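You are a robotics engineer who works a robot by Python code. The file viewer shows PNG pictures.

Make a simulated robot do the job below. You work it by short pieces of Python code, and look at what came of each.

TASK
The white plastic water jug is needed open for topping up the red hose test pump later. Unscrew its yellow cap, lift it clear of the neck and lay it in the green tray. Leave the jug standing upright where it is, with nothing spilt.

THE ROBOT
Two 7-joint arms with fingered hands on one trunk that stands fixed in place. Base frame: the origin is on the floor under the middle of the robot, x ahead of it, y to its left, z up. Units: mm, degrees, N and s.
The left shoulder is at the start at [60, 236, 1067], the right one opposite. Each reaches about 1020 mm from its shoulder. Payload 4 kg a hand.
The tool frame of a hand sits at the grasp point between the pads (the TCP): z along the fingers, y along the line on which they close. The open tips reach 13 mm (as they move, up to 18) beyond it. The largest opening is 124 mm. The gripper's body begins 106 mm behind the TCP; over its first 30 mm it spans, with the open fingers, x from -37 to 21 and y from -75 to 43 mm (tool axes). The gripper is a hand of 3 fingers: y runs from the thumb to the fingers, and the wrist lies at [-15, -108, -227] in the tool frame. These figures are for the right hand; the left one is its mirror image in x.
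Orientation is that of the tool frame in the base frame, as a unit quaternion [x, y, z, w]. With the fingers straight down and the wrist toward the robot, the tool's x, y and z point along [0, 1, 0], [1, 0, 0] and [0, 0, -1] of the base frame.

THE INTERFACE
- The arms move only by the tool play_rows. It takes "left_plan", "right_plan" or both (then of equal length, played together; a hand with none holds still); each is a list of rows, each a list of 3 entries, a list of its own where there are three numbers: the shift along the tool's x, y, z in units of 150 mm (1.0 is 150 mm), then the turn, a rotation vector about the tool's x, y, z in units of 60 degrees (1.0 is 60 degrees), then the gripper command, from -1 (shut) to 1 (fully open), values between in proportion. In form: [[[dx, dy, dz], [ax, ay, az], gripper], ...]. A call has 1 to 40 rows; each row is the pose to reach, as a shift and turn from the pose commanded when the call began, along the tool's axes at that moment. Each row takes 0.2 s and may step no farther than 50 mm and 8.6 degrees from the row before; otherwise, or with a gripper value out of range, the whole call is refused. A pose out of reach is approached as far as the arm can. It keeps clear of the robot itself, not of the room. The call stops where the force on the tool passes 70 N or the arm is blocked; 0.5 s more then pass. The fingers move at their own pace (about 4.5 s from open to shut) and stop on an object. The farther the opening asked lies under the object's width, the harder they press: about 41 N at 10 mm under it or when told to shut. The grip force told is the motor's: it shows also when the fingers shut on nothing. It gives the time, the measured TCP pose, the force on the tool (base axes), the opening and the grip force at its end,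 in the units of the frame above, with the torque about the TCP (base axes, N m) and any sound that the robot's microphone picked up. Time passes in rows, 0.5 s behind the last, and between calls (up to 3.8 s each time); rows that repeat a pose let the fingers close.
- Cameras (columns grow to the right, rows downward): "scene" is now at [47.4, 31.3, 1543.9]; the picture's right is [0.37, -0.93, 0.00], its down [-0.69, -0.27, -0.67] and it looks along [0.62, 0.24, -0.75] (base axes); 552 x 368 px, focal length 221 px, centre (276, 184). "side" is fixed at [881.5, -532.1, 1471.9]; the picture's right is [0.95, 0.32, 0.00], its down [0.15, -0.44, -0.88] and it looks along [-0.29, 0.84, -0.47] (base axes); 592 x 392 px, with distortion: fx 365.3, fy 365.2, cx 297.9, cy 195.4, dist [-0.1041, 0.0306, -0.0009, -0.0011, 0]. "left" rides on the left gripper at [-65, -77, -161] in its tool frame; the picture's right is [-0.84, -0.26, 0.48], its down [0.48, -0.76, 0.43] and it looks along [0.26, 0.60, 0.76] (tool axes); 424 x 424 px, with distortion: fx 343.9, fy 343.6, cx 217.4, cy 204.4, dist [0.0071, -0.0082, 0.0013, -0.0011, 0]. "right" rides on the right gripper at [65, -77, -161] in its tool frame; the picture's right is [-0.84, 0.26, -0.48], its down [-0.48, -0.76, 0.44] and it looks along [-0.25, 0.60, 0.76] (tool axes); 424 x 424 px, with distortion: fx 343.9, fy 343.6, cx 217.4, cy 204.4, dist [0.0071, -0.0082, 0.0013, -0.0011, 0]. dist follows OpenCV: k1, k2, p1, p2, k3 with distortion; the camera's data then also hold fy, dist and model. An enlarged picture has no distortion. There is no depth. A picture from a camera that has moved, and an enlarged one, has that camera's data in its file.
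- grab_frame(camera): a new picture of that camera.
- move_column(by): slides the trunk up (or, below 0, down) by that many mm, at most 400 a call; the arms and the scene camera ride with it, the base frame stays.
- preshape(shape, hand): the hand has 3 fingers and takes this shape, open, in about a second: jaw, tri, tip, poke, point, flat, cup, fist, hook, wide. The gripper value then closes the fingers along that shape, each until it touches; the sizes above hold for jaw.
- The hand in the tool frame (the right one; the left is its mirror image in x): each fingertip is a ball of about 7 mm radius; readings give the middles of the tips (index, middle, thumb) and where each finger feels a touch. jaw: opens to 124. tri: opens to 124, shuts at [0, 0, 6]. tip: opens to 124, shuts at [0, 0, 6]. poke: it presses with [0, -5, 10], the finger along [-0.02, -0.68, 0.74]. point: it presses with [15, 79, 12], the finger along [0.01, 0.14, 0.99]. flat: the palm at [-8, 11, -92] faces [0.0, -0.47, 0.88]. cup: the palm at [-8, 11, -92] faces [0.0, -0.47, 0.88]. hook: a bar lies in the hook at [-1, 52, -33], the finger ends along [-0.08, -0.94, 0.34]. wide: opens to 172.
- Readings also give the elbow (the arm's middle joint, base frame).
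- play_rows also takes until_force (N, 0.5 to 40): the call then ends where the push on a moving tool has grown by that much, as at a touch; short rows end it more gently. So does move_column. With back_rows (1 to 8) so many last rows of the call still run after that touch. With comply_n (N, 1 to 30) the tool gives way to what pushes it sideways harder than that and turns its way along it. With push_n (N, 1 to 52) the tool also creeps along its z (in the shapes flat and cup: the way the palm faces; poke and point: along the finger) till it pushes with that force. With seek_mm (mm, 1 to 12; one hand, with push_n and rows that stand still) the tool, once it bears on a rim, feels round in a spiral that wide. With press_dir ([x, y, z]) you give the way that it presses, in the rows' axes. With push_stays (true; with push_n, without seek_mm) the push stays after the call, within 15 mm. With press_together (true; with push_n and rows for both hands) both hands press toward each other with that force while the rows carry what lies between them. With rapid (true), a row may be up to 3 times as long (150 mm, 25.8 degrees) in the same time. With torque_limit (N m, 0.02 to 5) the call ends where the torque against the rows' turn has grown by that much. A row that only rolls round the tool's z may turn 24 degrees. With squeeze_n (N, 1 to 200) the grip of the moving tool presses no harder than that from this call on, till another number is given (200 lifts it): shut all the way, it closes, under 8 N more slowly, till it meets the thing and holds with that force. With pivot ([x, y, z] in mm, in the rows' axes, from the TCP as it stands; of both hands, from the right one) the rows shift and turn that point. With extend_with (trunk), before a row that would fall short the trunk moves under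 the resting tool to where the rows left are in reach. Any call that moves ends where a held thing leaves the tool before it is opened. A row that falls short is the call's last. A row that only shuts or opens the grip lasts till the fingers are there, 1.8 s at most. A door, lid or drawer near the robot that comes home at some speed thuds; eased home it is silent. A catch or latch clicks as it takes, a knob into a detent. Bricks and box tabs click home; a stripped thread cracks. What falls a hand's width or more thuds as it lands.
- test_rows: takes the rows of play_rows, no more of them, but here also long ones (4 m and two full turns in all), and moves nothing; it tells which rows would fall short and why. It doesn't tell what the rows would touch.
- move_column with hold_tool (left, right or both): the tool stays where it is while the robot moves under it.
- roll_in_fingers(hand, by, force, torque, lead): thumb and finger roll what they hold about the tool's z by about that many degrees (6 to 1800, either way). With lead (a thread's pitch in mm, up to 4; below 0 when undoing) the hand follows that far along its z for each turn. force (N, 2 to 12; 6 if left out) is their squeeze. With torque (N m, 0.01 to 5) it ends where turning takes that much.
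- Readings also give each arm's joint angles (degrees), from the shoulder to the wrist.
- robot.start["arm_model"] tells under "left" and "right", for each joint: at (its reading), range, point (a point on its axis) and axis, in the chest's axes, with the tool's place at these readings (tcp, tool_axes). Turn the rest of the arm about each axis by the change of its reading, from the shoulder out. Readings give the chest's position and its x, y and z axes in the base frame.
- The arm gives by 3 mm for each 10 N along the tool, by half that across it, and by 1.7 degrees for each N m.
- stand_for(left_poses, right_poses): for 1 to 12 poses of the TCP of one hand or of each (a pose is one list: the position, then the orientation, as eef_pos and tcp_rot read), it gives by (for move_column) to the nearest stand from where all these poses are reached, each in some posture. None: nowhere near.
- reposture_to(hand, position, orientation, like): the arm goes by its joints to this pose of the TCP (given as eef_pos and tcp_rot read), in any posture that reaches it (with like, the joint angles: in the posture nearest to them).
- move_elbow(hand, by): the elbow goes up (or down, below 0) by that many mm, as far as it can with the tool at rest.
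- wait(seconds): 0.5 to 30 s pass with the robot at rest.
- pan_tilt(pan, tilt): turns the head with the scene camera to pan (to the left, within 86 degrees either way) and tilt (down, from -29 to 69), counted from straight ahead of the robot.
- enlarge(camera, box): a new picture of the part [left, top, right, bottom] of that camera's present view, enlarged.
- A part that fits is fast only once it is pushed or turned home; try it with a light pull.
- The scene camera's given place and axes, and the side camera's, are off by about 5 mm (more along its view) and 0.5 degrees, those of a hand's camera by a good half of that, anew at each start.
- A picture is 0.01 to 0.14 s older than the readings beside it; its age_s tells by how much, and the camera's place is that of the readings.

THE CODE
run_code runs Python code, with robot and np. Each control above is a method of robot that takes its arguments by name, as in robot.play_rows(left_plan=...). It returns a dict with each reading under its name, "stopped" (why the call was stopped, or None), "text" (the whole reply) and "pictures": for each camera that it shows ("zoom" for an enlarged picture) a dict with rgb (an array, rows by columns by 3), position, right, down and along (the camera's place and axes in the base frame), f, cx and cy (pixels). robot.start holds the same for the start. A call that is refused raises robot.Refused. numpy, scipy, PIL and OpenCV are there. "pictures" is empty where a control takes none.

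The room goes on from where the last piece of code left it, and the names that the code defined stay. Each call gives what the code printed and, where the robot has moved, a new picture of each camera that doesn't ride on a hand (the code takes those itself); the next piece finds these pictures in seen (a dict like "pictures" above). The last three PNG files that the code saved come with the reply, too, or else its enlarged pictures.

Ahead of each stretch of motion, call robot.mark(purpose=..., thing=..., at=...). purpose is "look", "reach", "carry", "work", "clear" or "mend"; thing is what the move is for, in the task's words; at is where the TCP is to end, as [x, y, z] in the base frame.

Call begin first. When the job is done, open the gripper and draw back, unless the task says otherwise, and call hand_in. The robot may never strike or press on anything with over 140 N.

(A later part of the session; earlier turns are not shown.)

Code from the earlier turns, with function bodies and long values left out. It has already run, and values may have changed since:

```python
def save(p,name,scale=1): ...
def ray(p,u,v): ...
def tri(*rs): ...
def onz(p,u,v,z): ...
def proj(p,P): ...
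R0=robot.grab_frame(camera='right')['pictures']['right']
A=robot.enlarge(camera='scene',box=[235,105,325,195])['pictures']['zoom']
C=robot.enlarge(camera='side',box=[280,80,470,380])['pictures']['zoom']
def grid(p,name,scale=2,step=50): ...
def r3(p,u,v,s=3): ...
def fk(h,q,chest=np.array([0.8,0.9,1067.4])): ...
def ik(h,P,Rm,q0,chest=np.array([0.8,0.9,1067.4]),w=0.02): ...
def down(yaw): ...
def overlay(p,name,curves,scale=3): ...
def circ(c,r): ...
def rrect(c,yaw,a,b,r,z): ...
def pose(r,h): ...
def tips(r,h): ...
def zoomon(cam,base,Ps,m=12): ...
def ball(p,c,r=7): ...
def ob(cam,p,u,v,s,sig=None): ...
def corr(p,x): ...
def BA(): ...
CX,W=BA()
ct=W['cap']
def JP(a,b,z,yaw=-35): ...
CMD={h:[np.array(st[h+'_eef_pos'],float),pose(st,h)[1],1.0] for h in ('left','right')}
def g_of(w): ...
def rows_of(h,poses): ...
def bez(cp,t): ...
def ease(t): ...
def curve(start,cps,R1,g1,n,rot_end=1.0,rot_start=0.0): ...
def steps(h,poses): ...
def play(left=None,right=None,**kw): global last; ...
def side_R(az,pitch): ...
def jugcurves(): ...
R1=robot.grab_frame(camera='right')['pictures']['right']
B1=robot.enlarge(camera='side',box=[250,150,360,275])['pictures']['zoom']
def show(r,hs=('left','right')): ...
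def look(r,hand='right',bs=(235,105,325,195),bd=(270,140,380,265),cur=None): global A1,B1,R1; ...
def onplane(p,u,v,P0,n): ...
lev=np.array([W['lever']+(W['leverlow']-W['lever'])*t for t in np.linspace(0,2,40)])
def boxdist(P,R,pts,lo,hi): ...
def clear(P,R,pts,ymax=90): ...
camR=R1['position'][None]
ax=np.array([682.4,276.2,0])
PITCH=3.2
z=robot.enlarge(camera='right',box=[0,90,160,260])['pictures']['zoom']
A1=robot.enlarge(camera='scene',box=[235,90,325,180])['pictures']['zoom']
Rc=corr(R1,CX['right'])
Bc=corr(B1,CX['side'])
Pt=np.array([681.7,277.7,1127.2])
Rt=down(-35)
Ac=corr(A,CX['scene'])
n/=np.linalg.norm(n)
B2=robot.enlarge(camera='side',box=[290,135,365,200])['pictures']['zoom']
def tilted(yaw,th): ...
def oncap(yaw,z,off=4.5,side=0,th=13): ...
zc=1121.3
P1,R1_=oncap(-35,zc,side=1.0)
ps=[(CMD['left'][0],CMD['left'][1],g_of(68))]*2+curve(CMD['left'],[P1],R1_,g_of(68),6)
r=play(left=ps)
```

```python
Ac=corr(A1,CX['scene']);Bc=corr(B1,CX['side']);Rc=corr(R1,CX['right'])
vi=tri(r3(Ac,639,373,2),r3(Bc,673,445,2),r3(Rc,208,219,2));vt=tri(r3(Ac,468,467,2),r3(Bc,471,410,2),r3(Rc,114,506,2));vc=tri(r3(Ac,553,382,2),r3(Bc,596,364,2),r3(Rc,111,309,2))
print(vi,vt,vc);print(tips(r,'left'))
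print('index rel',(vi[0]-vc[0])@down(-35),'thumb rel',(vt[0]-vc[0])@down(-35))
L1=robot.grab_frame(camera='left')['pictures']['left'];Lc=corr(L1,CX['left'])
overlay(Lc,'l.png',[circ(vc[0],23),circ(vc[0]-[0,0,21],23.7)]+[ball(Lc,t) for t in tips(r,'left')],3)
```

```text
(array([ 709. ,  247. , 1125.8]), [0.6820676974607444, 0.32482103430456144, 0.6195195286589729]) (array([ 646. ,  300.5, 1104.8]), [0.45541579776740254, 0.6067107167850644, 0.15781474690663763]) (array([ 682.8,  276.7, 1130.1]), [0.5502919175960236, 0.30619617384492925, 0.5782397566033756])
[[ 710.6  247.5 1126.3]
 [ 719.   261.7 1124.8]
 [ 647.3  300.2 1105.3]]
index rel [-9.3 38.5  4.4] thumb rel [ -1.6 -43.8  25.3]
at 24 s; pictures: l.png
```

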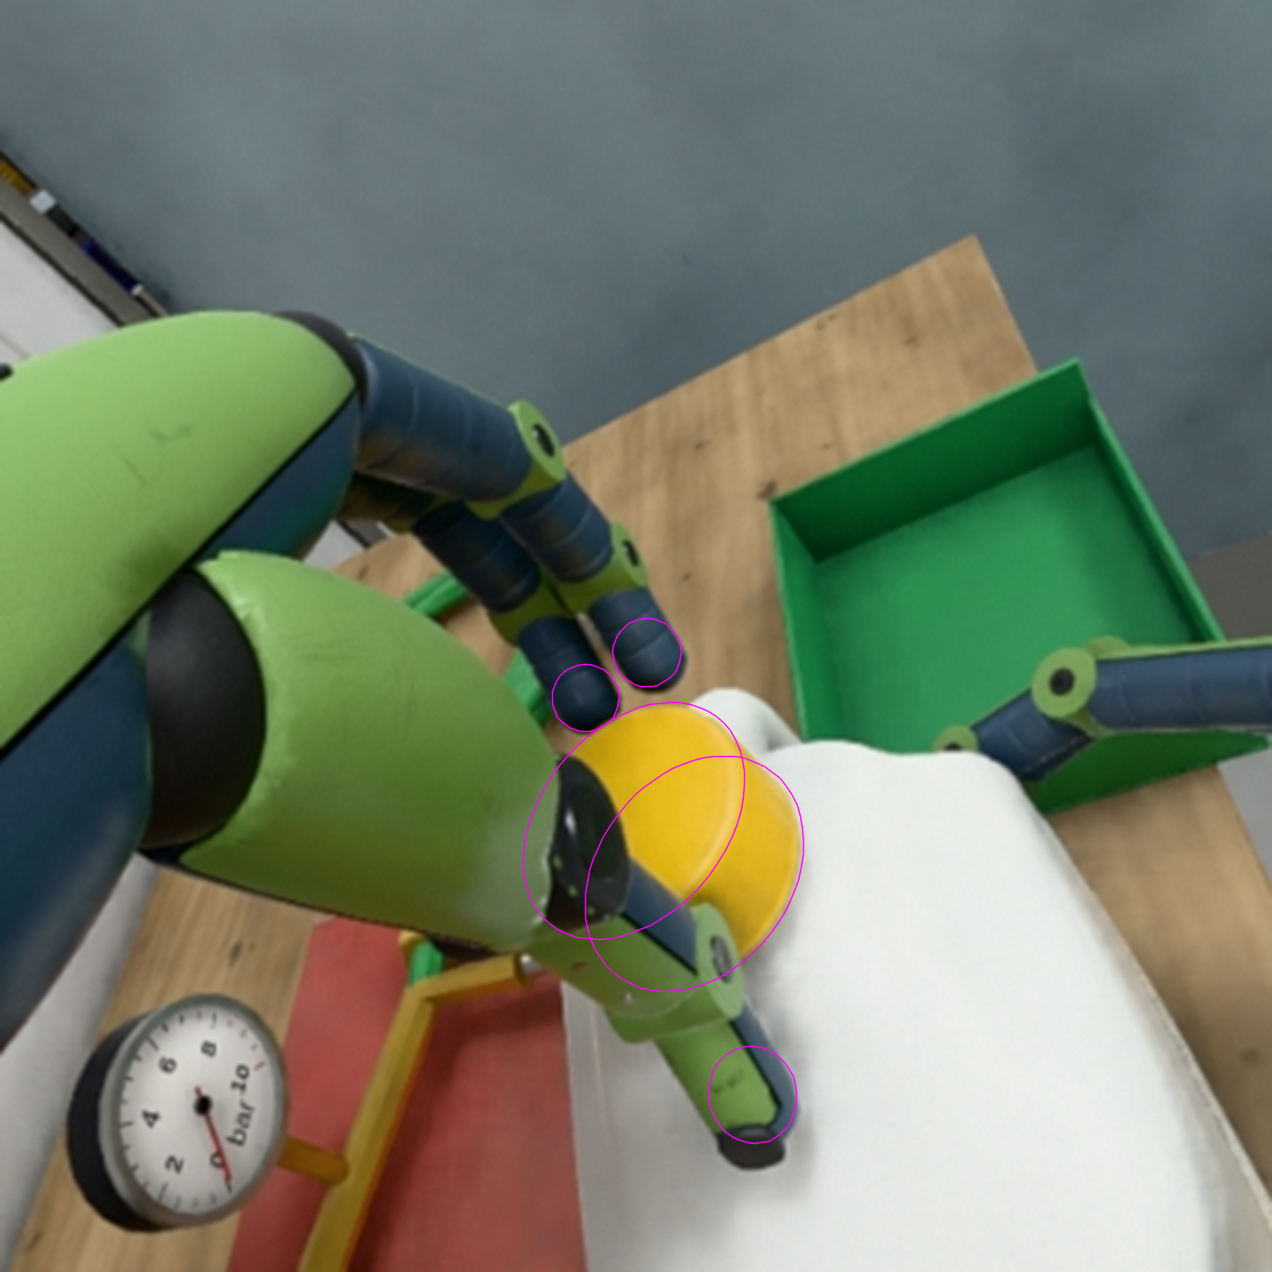

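```python
ax=np.array([682.8,276.7,0])
CMD['left'][0]=oncap(-35,1120.8,4.0,-1.2)[0]
zc=1120.8
robot.mark(purpose='reach',thing='yellow cap',at=oncap(-35,zc,4.5,0.8)[0].tolist())
ps=[(*oncap(-35,zc,4.5,0.8),-1)]*5
r=play(left=ps);show(r)
z=robot.enlarge(camera='right',box=[0,100,170,280])['pictures']['zoom'];save(z,'z.png',2)
```

```text
stopped None
clock: 25.5
left_eef_pos: [679.1, 281.5, 1121.4]
left_tcp_rot: [0.881, 0.46, 0.052, 0.1]
left_contact_force: [-4.6, -0.5, 3.4]
left_mean force: [-2.53, -0.34, 0.84]
left_moment: [0.04, -0.03, 0.04]
left_grip_width: 49.6
left_finger_force: 41.0
left_shape: jaw
left_fingertips: [[-8.2, 31.1, 5.4], [10.0, 31.7, 5.3], [-0.2, -28.4, 10.5]]
left_touch: [[-7.6, 28.2, 3.9], [9.3, 27.1, 5.6], [-1.9, -15.2, -13.5]]
left_joint angles: [22.8, 15.2, 20.9, 95.3, 15.9, 32.7, -57.2]
left_elbow: [194.1, 402.2, 1406.6]
right_eef_pos: [640.8, 268.0, 1033.5]
right_tcp_rot: [0.746, 0.339, 0.521, -0.238]
right_contact_force: [2.1, 1.2, 1.4]
right_mean force: [1.81, 0.3, 1.47]
right_moment: [0.02, 0.0, 0.01]
right_grip_width: 107.6
right_finger_force: 34.6
right_shape: jaw
right_fingertips: [[8.3, 60.1, 4.5], [-8.8, 60.3, 5.8], [-0.4, -59.1, 4.7]]
right_touch: [[8.1, 56.7, 4.9], [-9.4, 55.9, 4.3], [-0.4, -54.3, 1.1]]
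right_joint angles: [-2.0, 83.7, 68.8, 102.9, -157.9, 91.4, 170.6]
right_elbow: [456.3, -195.2, 1109.7]
left joints allow a turn about the tool's z of: [110.0, -20.0]
chest position: [0.8, 1.3, 1066.5]
at 26 s; pictures: scene, side, z.png
```

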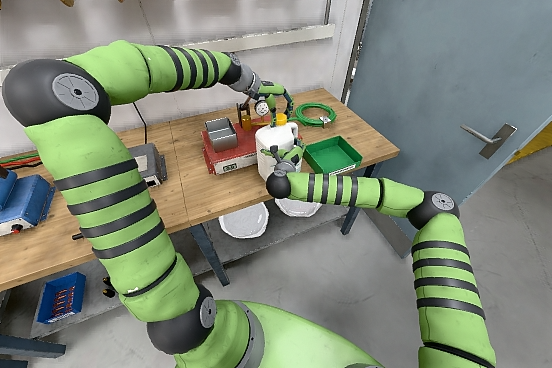

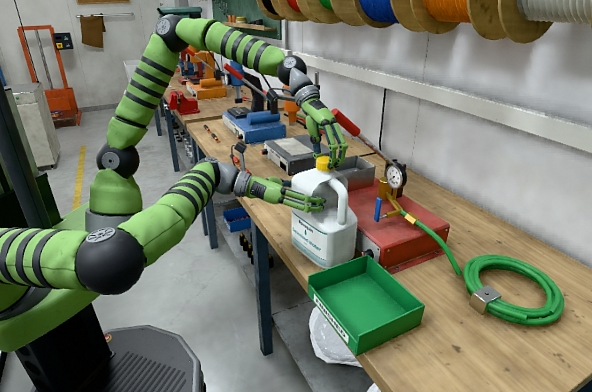

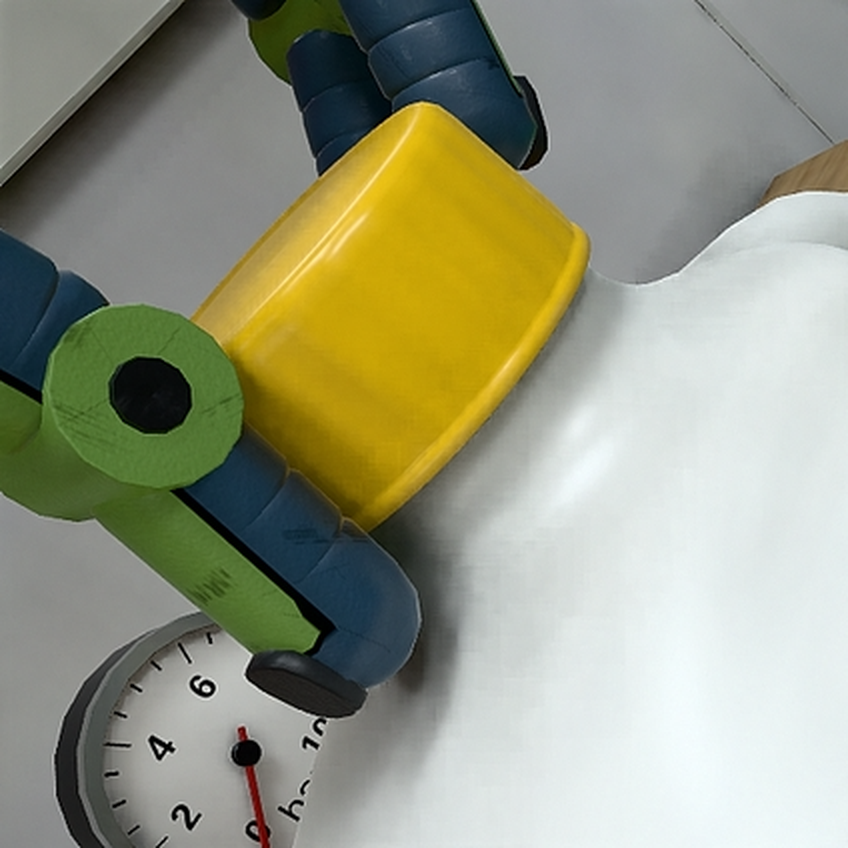

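```python
def brief(r):
    P,R=pose(r,'left');yaw=np.degrees(np.arctan2(R[1,1],R[0,1]))
    print('t',r['clock'],'stop',r['stopped'],'yaw %.1f'%yaw,'P',P,'F',r['left_contact_force'],'M',r['left_moment'],'w',r['left_grip_width'],r['left_finger_force'])
    print('   tips',r['left_fingertips'],'touch',r.get('left_touch'))
    print('   right',r['right_eef_pos'],r['right_contact_force'],r['right_moment'],r['right_grip_width'],[l for l in r['text'].split('\n') if 'sound' in l or 'heard' in l])
np.set_printoptions(precision=2,suppress=True)
robot.mark(purpose='work',thing='yellow cap',at=oncap(100,zc+1.5)[0].tolist())
ps=[(*oncap(-35+a,zc+0.3+PITCH*a/360,4.8,0),-1) for a in (3,7,11,14)]
r=play(left=ps,torque_limit=2.5);brief(r)
z=robot.enlarge(camera='right',box=[0,100,170,280])['pictures']['zoom'];save(z,'z.png',2)
```

```text
t 27.0 stop None yaw -22.1 P [ 679.   277.7 1123.2] F [-3.4, -0.1, 3.8] M [-0.02, 0.05, -0.58] w 47.6 41.6
   tips [[-10.9, 28.5, 5.3], [9.4, 32.0, 6.2], [4.8, -26.7, 10.0]] touch [[-9.2, 26.2, 4.7], [7.0, 28.6, 5.0], [0.7, -15.9, -12.9]]
   right [640.9, 267.6, 1033.5] [2.6, 0.0, 2.2] [-0.01, -0.01, 0.13] 107.6 []
at 27 s; pictures: scene, side, z.png
```

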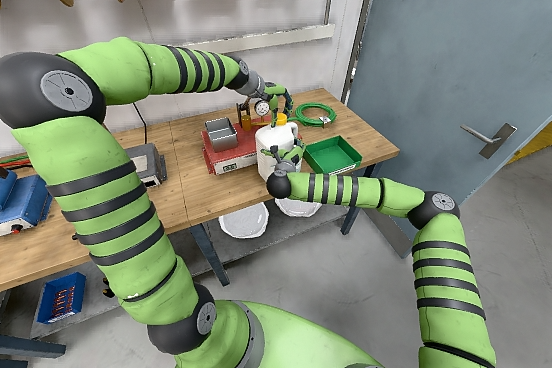

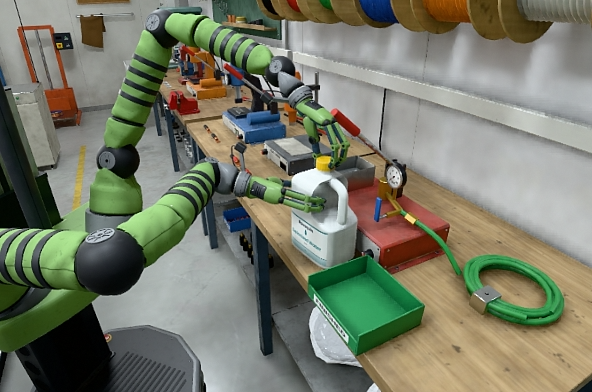

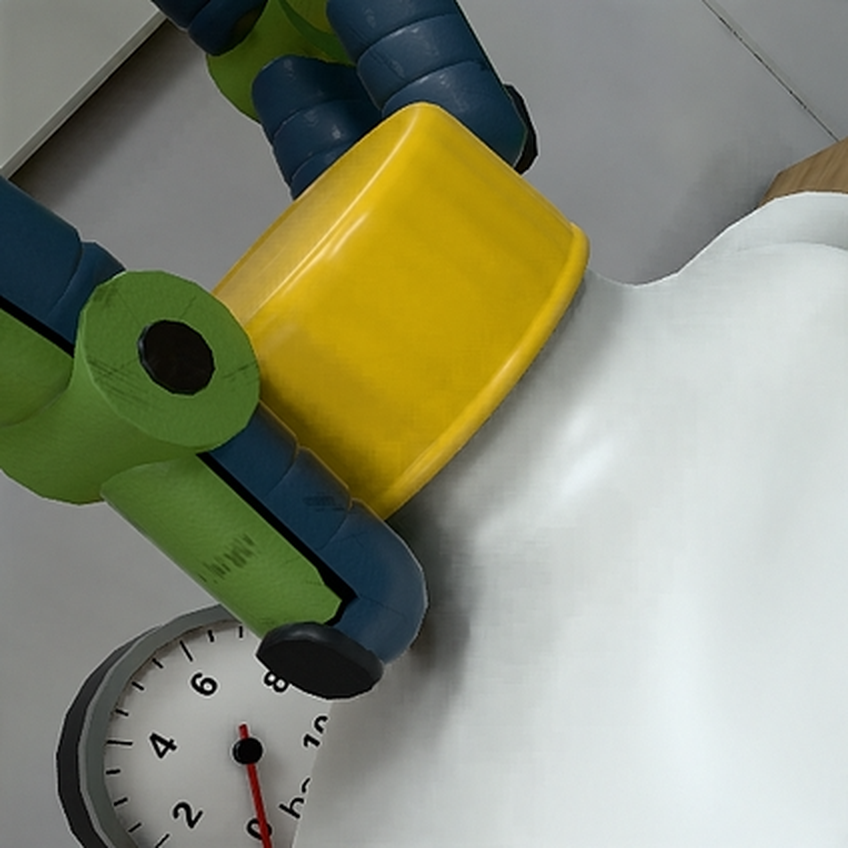

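```python
ps=[(*oncap(-35+a,zc,4.8,0),-1) for a in (18,23,28)]
r=play(left=ps,torque_limit=2.5);brief(r)
z=robot.enlarge(camera='right',box=[0,100,170,280])['pictures']['zoom'];save(z,'z.png',2)
```

```text
t 28.2 stop None yaw -7.4 P [ 677.6  279.3 1123.8] F [-1.9, 5.6, 5.2] M [-0.13, -0.01, -0.02] w 46.0 40.6
   tips [[-5.2, 32.2, 5.7], [9.6, 29.2, 4.8], [-12.9, -26.9, 9.7]] touch [[-4.9, 28.2, 4.4], [9.2, 25.0, 4.3], [-10.4, -13.8, -11.9]]
   right [640.0, 265.1, 1035.5] [1.9, -3.0, 2.1] [0.07, 0.06, 0.16] 108.0 []
at 28 s; pictures: scene, side, z.png
```

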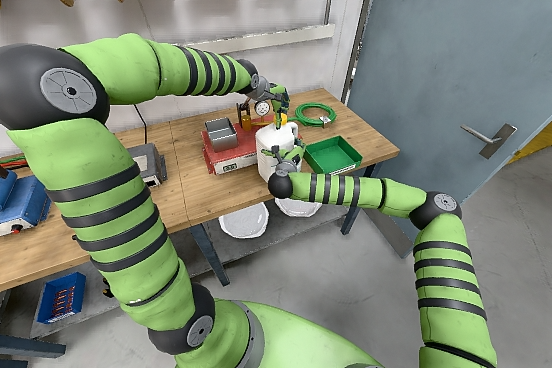

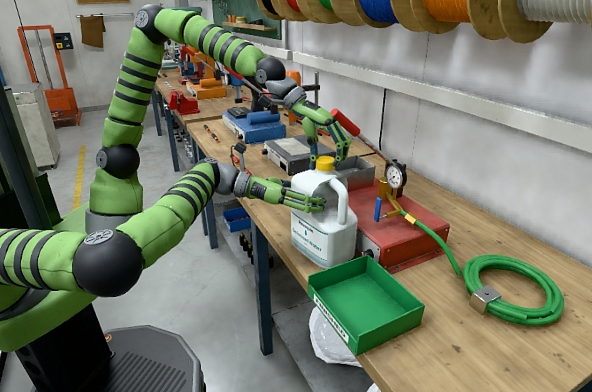

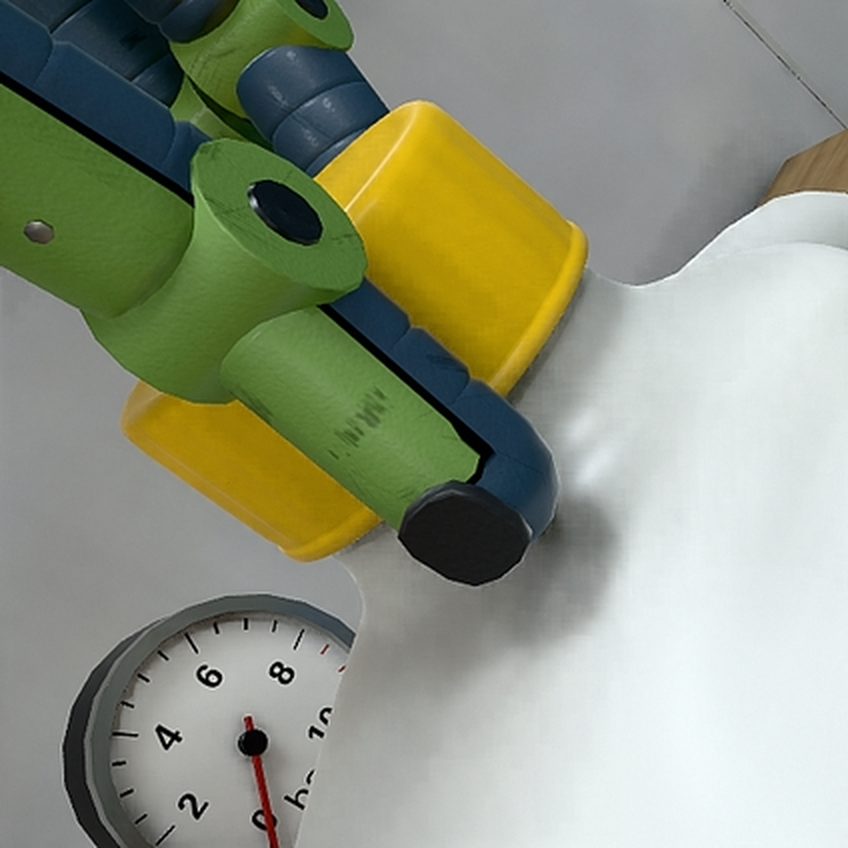

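```python
def stroke(y0,y1,z0,z1,g,n,off=4.8,th=13):
    return [(*oncap(y0+(y1-y0)*s,z0+(z1-z0)*s,off,0,th),g) for s in ramp(n)]
def ramp(n):
    v=np.minimum(1,np.minimum(np.arange(1,n+1),np.arange(n,0,-1))/2.5);return np.cumsum(v)/v.sum()
ps=stroke(-7,105,1122.3,1123.5,-1,16)
print(steps('left',ps),robot.test_rows(left_plan=rows_of('left',ps))['text'])
r=play(left=ps,torque_limit=0.8,squeeze_n=15);brief(r);print(r['left_joint angles'],r['left_elbow'])
z=robot.enlarge(camera='right',box=[0,100,170,280])['pictures']['zoom'];save(z,'z.png',2)
B2=robot.enlarge(camera='side',box=[280,100,380,210])['pictures']['zoom'];overlay(corr(B2,CX['side']),'B.png',jugcurves()[:2],2)
```

```text
(np.float64(1.5553216582388107), np.float64(7.777777777777787)) every row is in reach
left fingertips at the last pose, as now bent (base frame): [[681.0, 306.0, 1125.0], [667.0, 299.0, 1125.0], [703.0, 253.0, 1108.0]]
t 31.9 stop None yaw 104.7 P [ 684.8  271.8 1125.7] F [0.7, 0.6, 3.6] M [-0.28, -0.06, -0.06] w 47.8 15.0
   tips [[-7.9, 30.4, 5.1], [9.2, 29.7, 6.5], [1.4, -34.6, 7.8]] touch [[-6.8, 26.1, 3.8], [9.4, 26.0, 4.8], [-2.3, -17.1, -11.2]]
   right [639.9, 265.3, 1035.2] [1.9, -1.3, 1.3] [0.0, 0.07, 0.13] 107.9 []
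[-37.2, 50.3, -43.0, 60.0, -34.9, 97.9, 109.0] [334.0, 152.5, 1346.2]
at 32 s; pictures: scene, side, z.png, B.png
```

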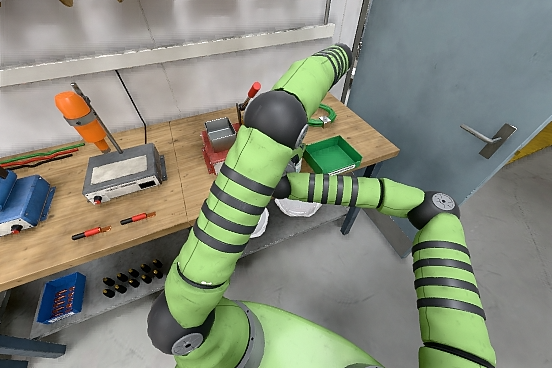

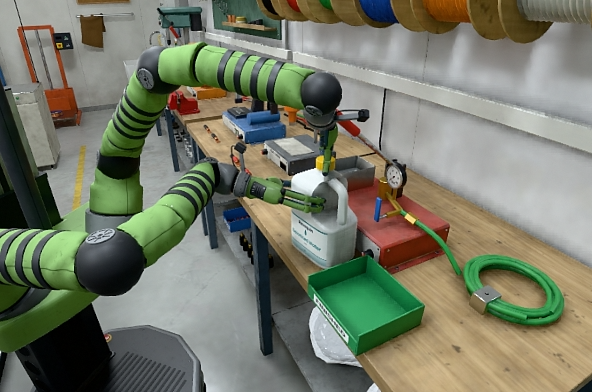

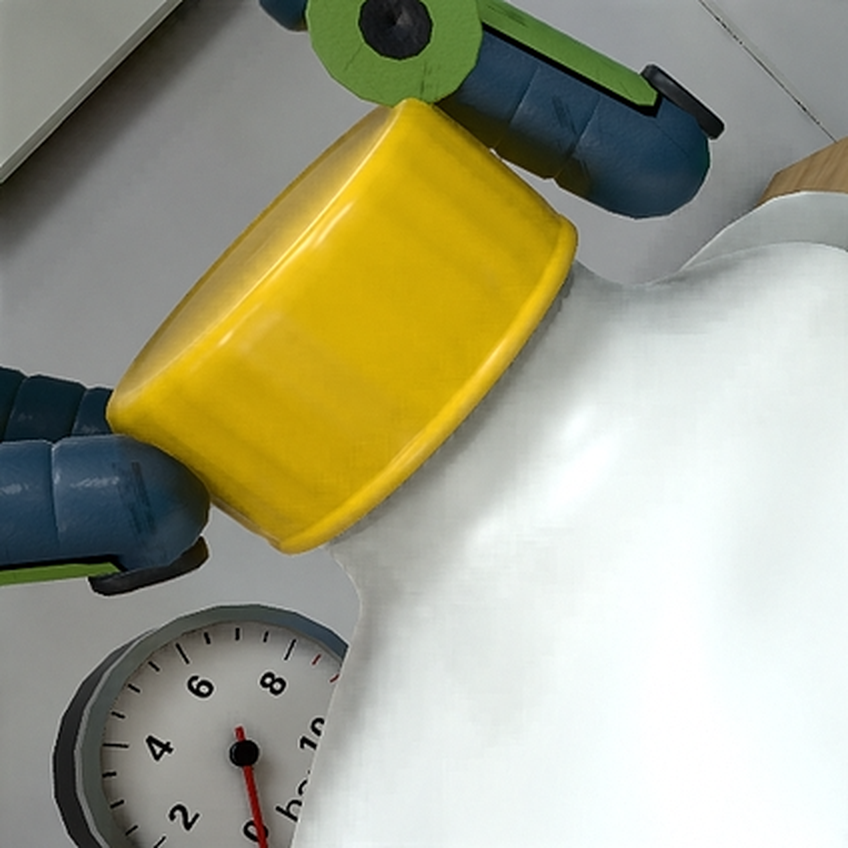

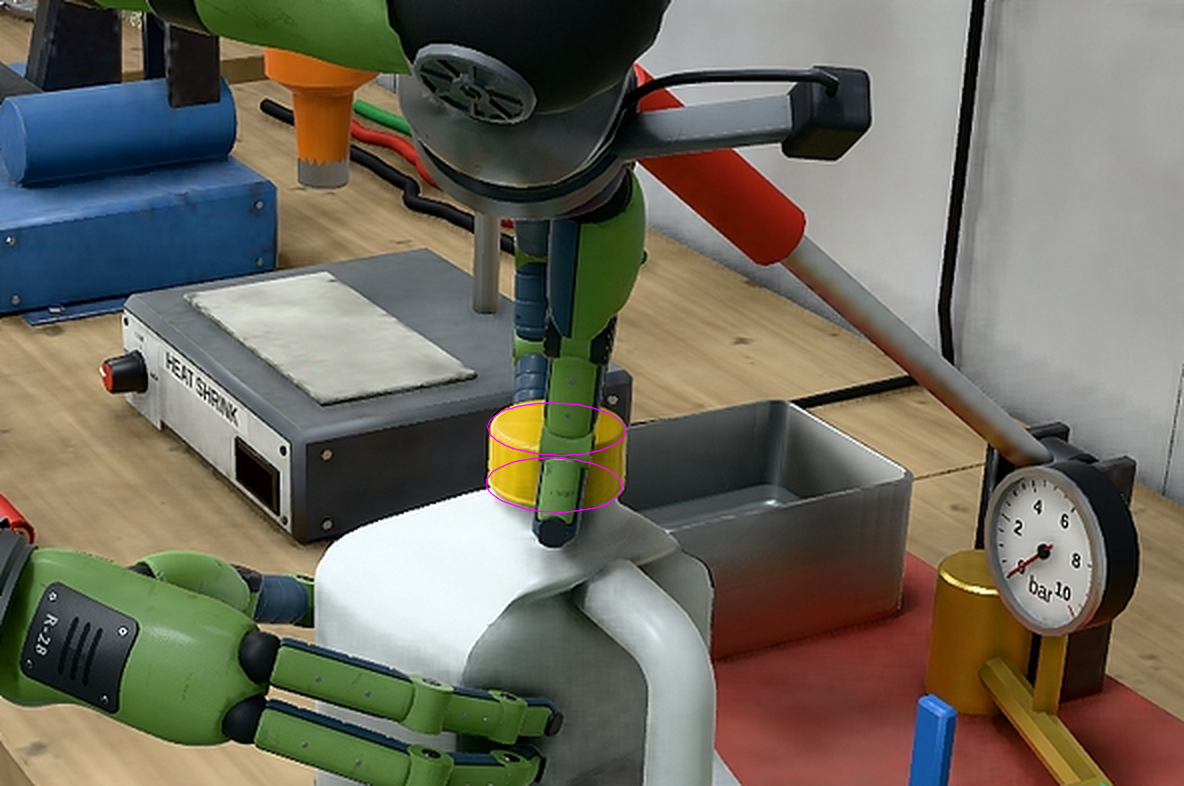

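```python
PITCH=3.5
def cycle(z,y_from,y0=-35,y1=110):
    robot.mark(purpose='work',thing='yellow cap',at=oncap(y1,z+PITCH*(y1-y0)/360)[0].tolist())
    go=g_of(66)
    ps=[(CMD['left'][0],CMD['left'][1],go)]+stroke(y_from,y0,z,z,go,19)+[(*oncap(y0,z,4.8),-1)]*2
    assert steps('left',ps)[1]<8.6
    r=play(left=ps);brief(r)
    if r['stopped'] or np.linalg.norm(r['left_contact_force'])>10 or not 44<r['left_grip_width']<56: return r,z,False
    z1=z+PITCH*(y1-y0)/360
    r=play(left=stroke(y0,y1,z+0.5,z1+1.0,-1,19),torque_limit=0.8);brief(r)
    return r,z1,not r['stopped']
def snap():
    z=robot.enlarge(camera='right',box=[0,100,170,280])['pictures']['zoom'];save(z,'z.png',2)
    B2=robot.enlarge(camera='side',box=[280,100,380,210])['pictures']['zoom'];overlay(corr(B2,CX['side']),'B.png',jugcurves()[:2],2)
r,zc,ok=cycle(1123.0,105);snap()
```

```text
t 39.0 stop None yaw -34.9 P [ 678.9  281.2 1123.4] F [-1.2, 1.5, 0.0] M [0.0, -0.01, -0.01] w 52.1 15.1
   tips [[-7.6, 32.9, 5.5], [9.6, 31.7, 5.0], [0.2, -32.7, 7.9]] touch [[-7.7, 28.3, 3.6], [6.8, 27.8, 3.3], [-1.1, -14.8, -12.8]]
   right [639.8, 265.5, 1035.4] [1.4, -3.0, 1.7] [0.01, -0.01, 0.04] 108.3 []
t 43.4 stop None yaw 110.1 P [ 685.8  270.7 1127.6] F [-0.8, -1.6, 0.3] M [-0.01, -0.04, 0.04] w 51.1 15.0
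   tips [[-8.1, 32.0, 4.3], [9.6, 31.7, 5.0], [0.2, -32.7, 7.9]] touch [[-7.3, 27.7, 4.4], [6.7, 26.7, 4.3], [-3.5, -15.8, -12.5]]
   right [639.8, 265.4, 1035.5] [2.2, -0.1, 2.1] [0.03, 0.02, -0.01] 108.4 []
at 43 s; pictures: scene, side, z.png, B.png
```

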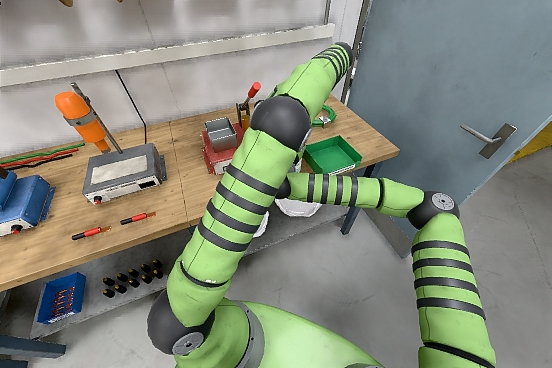

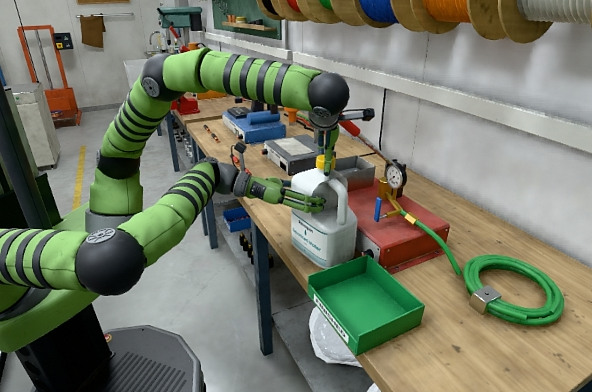

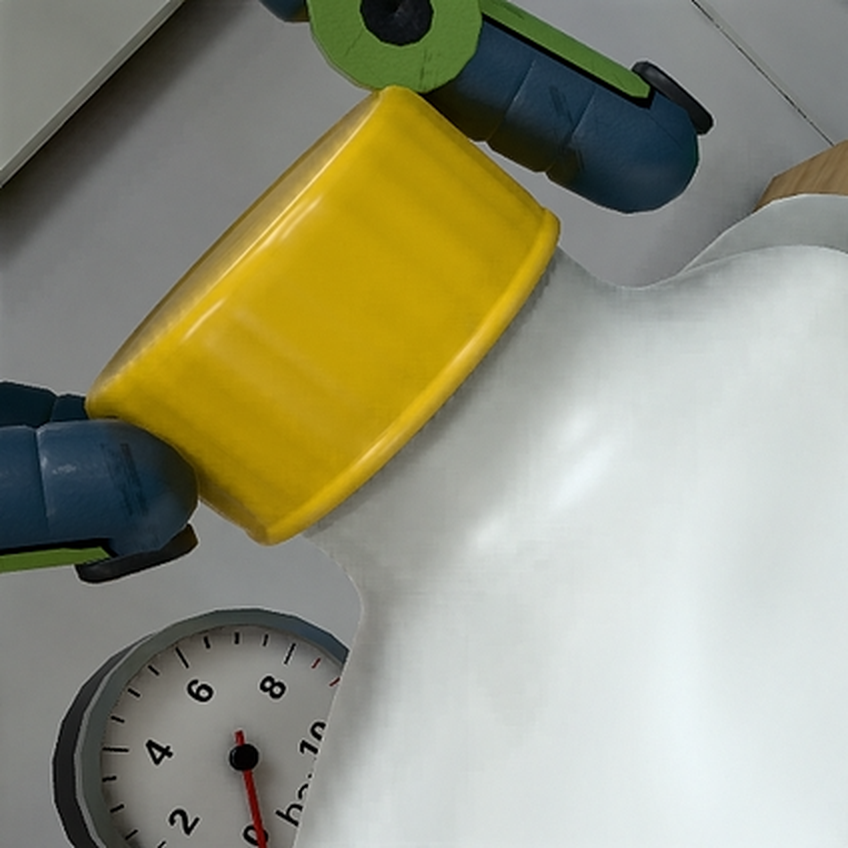

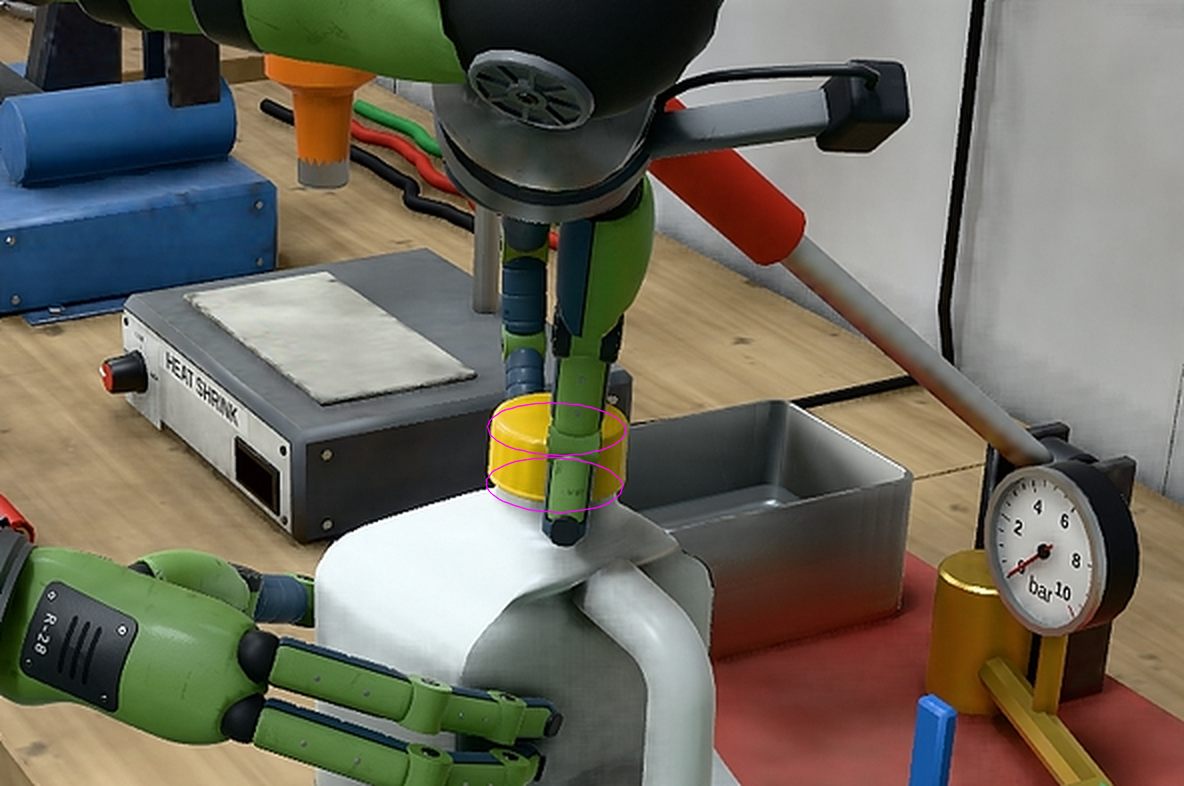

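```python
P0,R0c,_=CMD['left']
robot.mark(purpose='work',thing='yellow cap',at=(P0+[0,0,28]).tolist())
ps=[(P0+[0,0,d],R0c,-1) for d in (1.5,3,5,7.5,11,15,20,25,28)]
r=play(left=ps,until_force=4);brief(r);snap()
z=robot.grab_frame(camera='right')['pictures']['right'];save(z,'r.png',2)
```

```text
t 46.5 stop None yaw 109.9 P [ 685.4  272.6 1152.8] F [0.4, 0.1, 0.0] M [-0.01, -0.01, -0.01] w 50.2 14.8
   tips [[-8.6, 31.4, 5.9], [9.6, 31.7, 5.0], [1.1, -33.1, 8.3]] touch [[-7.8, 28.7, 4.1], [7.4, 27.2, 3.9], [-1.0, -16.2, -12.6]]
   right [639.8, 265.4, 1035.3] [1.5, -0.4, 0.7] [0.0, 0.05, -0.02] 108.4 []
at 46 s; pictures: scene, side, z.png, B.png, r.png
```

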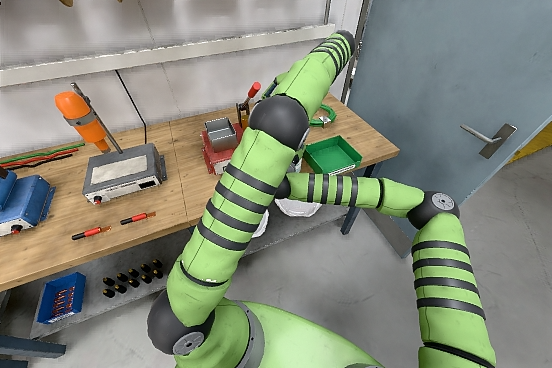

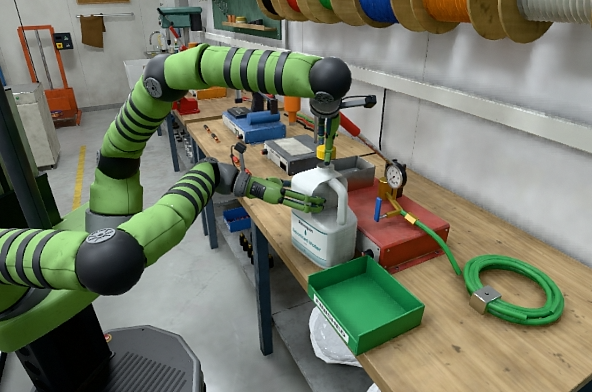

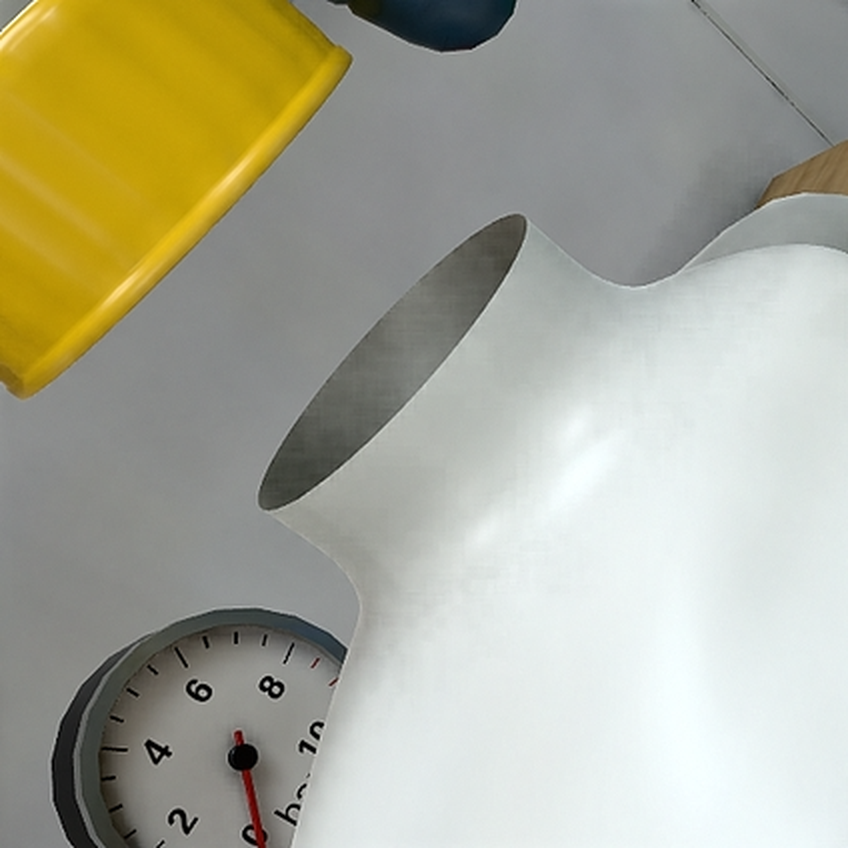

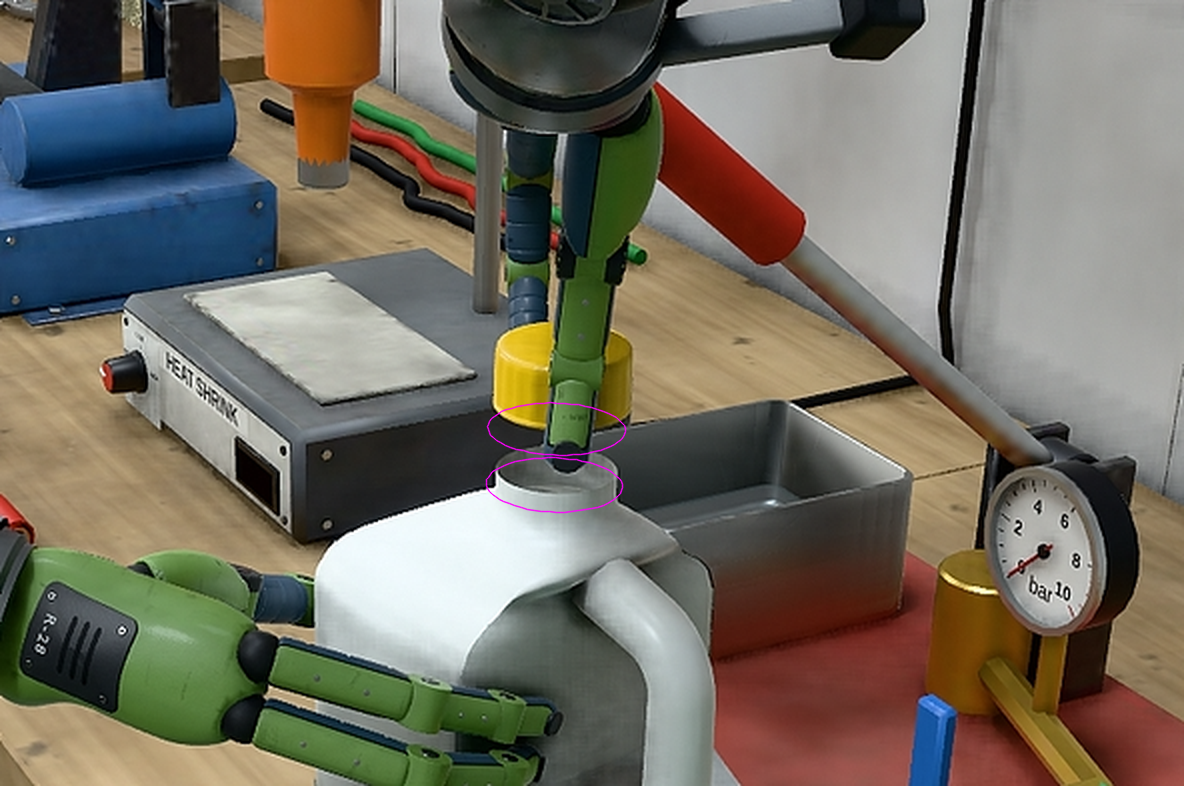

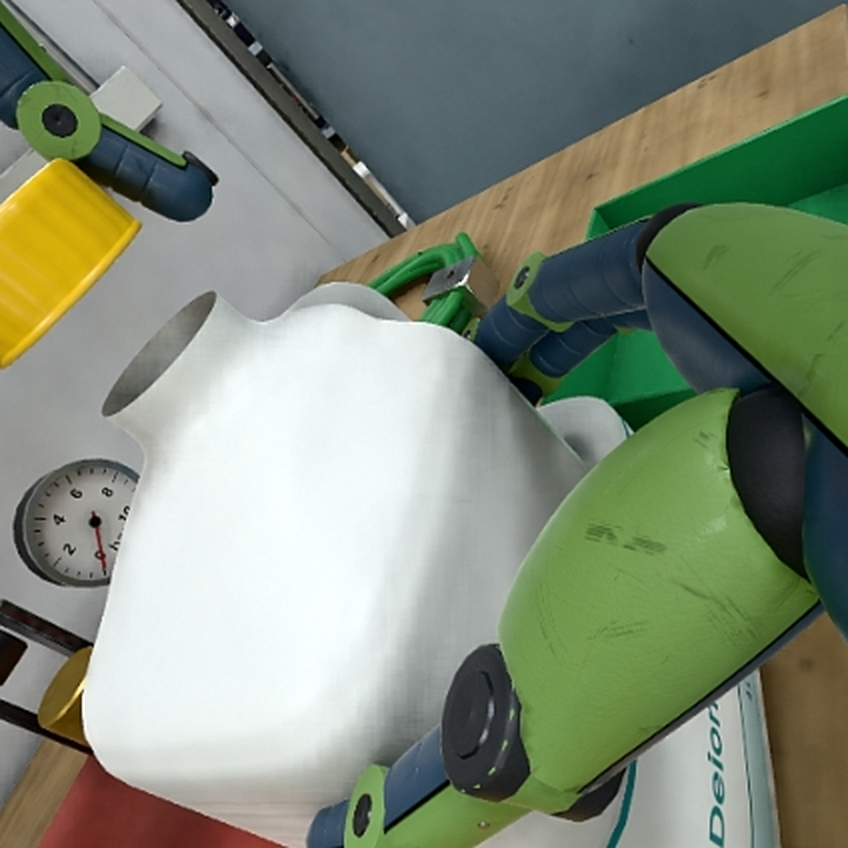

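```python
np.set_printoptions(precision=1,suppress=True)
tc=(W['tBL']+W['tBR']+W['tFL']+W['tFR'])/4;print('tray centre',tc)
print('floor',tri(r3(corr(A,CX['scene']),1533,489),r3(corr(R0,CX['right']),277,315,2),r3(Lc,819,562)),tri(r3(corr(C,CX['side']),840,740),r3(corr(R0,CX['right']),71,343,2)))
print(r['left_joint angles'],r['left_elbow'],r['right_joint angles'],r['chest position'])
jugpts=np.vstack([rrect(ct,-35,83,59,26,z) for z in range(870,1000,20)]+[rrect(JP(-30,0,0),-35,53,59,10,z) for z in range(1000,1080,20)]+[circ(JP(72,0,z),12) for z in range(990,1090,10)]+[circ(JP(0,0,1113),21)])
def seg(a,b,n=20): return np.linspace(a,b,n)
def mind(A_,B_): return np.linalg.norm(A_[:,None]-B_[None],axis=2).min()
ch=np.array(r['chest position'])+[2.5,1.5,-3]
pr,_,jr=fk('right',np.array(r['right_joint angles']),ch)
rarm=np.vstack([seg(jr[3],jr[5]),seg(jr[5],jr[6])])
for yaw in (20,35,50):
    Ptray=np.array([tc[0]-8,tc[1]-8,905])
    ps=curve(CMD['left'],[[745,185,1185],[815,80,1130],Ptray+[0,0,110],Ptray],tilted(yaw,3),-1,22,0.8)
    print(yaw,steps('left',ps),robot.test_rows(left_plan=rows_of('left',ps+[(Ptray-[0,0,28],ps[-1][1],-1)]))['text'])
    q=np.array(r['left_joint angles'])
    for i,(P,R,g) in enumerate(ps+[(Ptray-[0,0,25],ps[-1][1],-1)]):
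        q,e=ik('left',P,R,q,ch);j=fk('left',q,ch)[2];larm=np.vstack([seg(j[1],j[3]),seg(j[3],j[5]),seg(j[5],j[6])])
        if i%2==0: print('  ',P,round(e),'elbow',j[3],'wrist',j[5],'arm-jug',round(mind(larm,jugpts)),'arm-arm',round(mind(larm,rarm)),'arm-cam',round(mind(larm,camR)),'hand-jug',round(clear(P,R,jugpts,65)))
```

```text
tray centre [828.2  85.6 918. ]
floor (array([950.6,  75.9, 866.6]), [0.9218946702732815, 0.9553750618561524, 0.5644167297009539]) (array([817.9, 198.4, 875.3]), [0.3609546497405992, 0.3609546497407266])
[-35.2, 52.8, -44.6, 51.0, -32.8, 105.7, 107.5] [349.3, 149.8, 1330.9] [-2.0, 83.7, 68.8, 103.1, -157.9, 91.6, 170.8] [2.8, -0.3, 1066.4]
20 (np.float64(24.130856755682814), np.float64(7.052313536588824)) every row is in reach
left fingertips at the last pose, as now bent (base frame): [[855.0, 81.0, 874.0], [848.0, 98.0, 874.0], [790.0, 68.0, 867.0]]
   [ 688.3  266.6 1155.3] 0 elbow [ 351.6  148.7 1327.2] wrist [ 722.7  114.5 1352.4] arm-jug 215 arm-arm 213 arm-cam 204 hand-jug 26
   [ 702.1  246.7 1159.9] 0 elbow [ 349.8  142.5 1327. ] wrist [ 718.8   94.1 1359. ] arm-jug 229 arm-arm 214 arm-cam 210 hand-jug 35
   [ 722.4  217.1 1160.9] 0 elbow [ 347.5  134.7 1326.7] wrist [ 713.2   68.  1363.1] arm-jug 246 arm-arm 215 arm-cam 218 hand-jug 42
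   [ 746.4  182.1 1153.3] 0 elbow [ 345.   128.2 1326.8] wrist [ 707.3   43.5 1359.4] arm-jug 258 arm-arm 217 arm-cam 224 hand-jug 53
   [ 770.4  147.1 1133.9] 0 elbow [ 342.7  126.1 1328.3] wrist [ 702.5   27.3 1344.2] arm-jug 260 arm-arm 219 arm-cam 225 hand-jug 56
   [ 791.   117.5 1102.4] 0 elbow [ 342.4  130.  1330.3] wrist [ 699.8   22.6 1316.6] arm-jug 247 arm-arm 220 arm-cam 219 hand-jug 75
   [ 805.8   96.5 1061.7] 0 elbow [ 346.1  138.7 1329.7] wrist [ 699.3   28.5 1279. ] arm-jug 221 arm-arm 216 arm-cam 203 hand-jug 109
   [ 814.6   84.5 1016.6] 0 elbow [ 354.   148.5 1324.5] wrist [ 700.3   40.  1236.1] arm-jug 191 arm-arm 201 arm-cam 180 hand-jug 112
   [818.7  79.3 973.2] 0 elbow [ 363.9  154.  1314.9] wrist [ 701.6   50.2 1193.7] arm-jug 168 arm-arm 183 arm-cam 158 hand-jug 105
   [820.   77.8 936.8] 0 elbow [ 372.2  147.8 1302.4] wrist [ 702.6   51.2 1157.5] arm-jug 158 arm-arm 165 arm-cam 146 hand-jug 102
   [820.2  77.6 912. ] 0 elbow [ 377.7  141.5 1292.6] wrist [ 702.9   51.  1132.7] arm-jug 156 arm-arm 153 arm-cam 140 hand-jug 99
   [820.2  77.6 880. ] 0 elbow [ 384.8  132.8 1278.6] wrist [ 702.9   51.  1100.7] arm-jug 140 arm-arm 137 arm-cam 134 hand-jug 85
35 (np.float64(24.130856755682814), np.float64(5.892817903138965)) every row is in reach
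left fingertips at the last pose, as now bent (base frame): [[853.0, 89.0, 874.0], [842.0, 104.0, 874.0], [794.0, 60.0, 867.0]]
   [ 688.3  266.6 1155.3] 0 elbow [ 352.4  148.8 1326.4] wrist [ 723.4  114.7 1352.5] arm-jug 215 arm-arm 212 arm-cam 203 hand-jug 26
   [ 702.1  246.7 1159.9] 0 elbow [ 353.7  142.6 1322.8] wrist [ 722.3   94.7 1359.1] arm-jug 229 arm-arm 210 arm-cam 207 hand-jug 35
   [ 722.4  217.1 1160.9] 0 elbow [ 356.2  133.9 1316.7] wrist [ 720.8   67.9 1363.3] arm-jug 246 arm-arm 205 arm-cam 211 hand-jug 43
   [ 746.4  182.1 1153.3] 0 elbow [ 358.8  124.8 1309.6] wrist [ 719.3   40.8 1359.5] arm-jug 260 arm-arm 201 arm-cam 213 hand-jug 49
   [ 770.4  147.1 1133.9] 0 elbow [ 359.7  117.9 1305.3] wrist [ 718.    19.7 1344.1] arm-jug 265 arm-arm 198 arm-cam 213 hand-jug 53
   [ 791.   117.5 1102.4] 0 elbow [ 359.   115.8 1305.2] wrist [ 716.6    8.6 1316.5] arm-jug 253 arm-arm 198 arm-cam 211 hand-jug 65
   [ 805.8   96.5 1061.7] 0 elbow [ 359.4  118.4 1305.9] wrist [ 715.2    8.  1278.8] arm-jug 231 arm-arm 198 arm-cam 202 hand-jug 99
   [ 814.6   84.5 1016.6] 0 elbow [ 362.9  122.8 1303.7] wrist [ 713.8   14.3 1236. ] arm-jug 206 arm-arm 188 arm-cam 188 hand-jug 115
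   [818.7  79.3 973.2] 0 elbow [ 369.1  124.7 1296.7] wrist [ 712.9   21.3 1193.7] arm-jug 185 arm-arm 172 arm-cam 172 hand-jug 109
   [820.   77.8 936.8] 0 elbow [ 376.1  119.4 1284.5] wrist [ 713.5   21.7 1157.5] arm-jug 177 arm-arm 155 arm-cam 163 hand-jug 106
   [820.2  77.6 912. ] 0 elbow [ 381.   114.5 1274.6] wrist [ 713.8   21.5 1132.7] arm-jug 173 arm-arm 142 arm-cam 158 hand-jug 107
   [820.2  77.6 880. ] 0 elbow [ 387.4  107.9 1260.5] wrist [ 713.8   21.5 1100.7] arm-jug 159 arm-arm 126 arm-cam 153 hand-jug 95
50 (np.float64(24.130856755682814), np.float64(4.737481086590195)) every row is in reach
left fingertips at the last pose, as now bent (base frame): [[849.0, 97.0, 874.0], [835.0, 109.0, 874.0], [800.0, 54.0, 868.0]]
   [ 688.3  266.6 1155.3] 0 elbow [ 353.2  148.9 1325.5] wrist [ 724.1  114.9 1352.5] arm-jug 215 arm-arm 211 arm-cam 202 hand-jug 26
   [ 702.1  246.7 1159.9] 0 elbow [ 357.7  142.7 1318.3] wrist [ 725.9   95.3 1359.2] arm-jug 230 arm-arm 205 arm-cam 204 hand-jug 36
   [ 722.4  217.1 1160.9] 0 elbow [ 365.4  133.8 1305.6] wrist [ 728.5   68.1 1363.4] arm-jug 247 arm-arm 195 arm-cam 202 hand-jug 43
   [ 746.4  182.1 1153.3] 0 elbow [ 374.8  123.5 1288.4] wrist [ 731.6   39.  1359.5] arm-jug 262 arm-arm 180 arm-cam 197 hand-jug 46
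   [ 770.4  147.1 1133.9] 0 elbow [ 381.3  113.6 1273.7] wrist [ 734.3   14.  1344.1] arm-jug 268 arm-arm 168 arm-cam 191 hand-jug 52
   [ 791.   117.5 1102.4] 0 elbow [ 381.4  106.4 1269.2] wrist [ 735.6   -2.4 1316.3] arm-jug 258 arm-arm 165 arm-cam 192 hand-jug 56
   [ 805.8   96.5 1061.7] 0 elbow [ 378.8  103.3 1271.2] wrist [ 735.    -8.8 1278.7] arm-jug 241 arm-arm 167 arm-cam 191 hand-jug 86
   [ 814.6   84.5 1016.6] 0 elbow [ 378.2  103.1 1272. ] wrist [ 733.1   -7.6 1235.9] arm-jug 219 arm-arm 166 arm-cam 186 hand-jug 107
   [818.7  79.3 973.2] 0 elbow [ 380.9  102.5 1267.5] wrist [ 731.2   -3.9 1193.7] arm-jug 202 arm-arm 154 arm-cam 178 hand-jug 114
   [820.   77.8 936.8] 0 elbow [ 386.1   98.2 1256. ] wrist [ 731.7   -3.9 1157.5] arm-jug 195 arm-arm 138 arm-cam 171 hand-jug 115
   [820.2  77.6 912. ] 0 elbow [ 390.1   94.6 1246.5] wrist [ 731.9   -4.1 1132.7] arm-jug 189 arm-arm 127 arm-cam 167 hand-jug 112
   [820.2  77.6 880. ] 0 elbow [ 395.5   90.1 1232.8] wrist [ 731.9   -4.1 1100.7] arm-jug 176 arm-arm 111 arm-cam 163 hand-jug 99
at 46 s; pictures: scene, side
```

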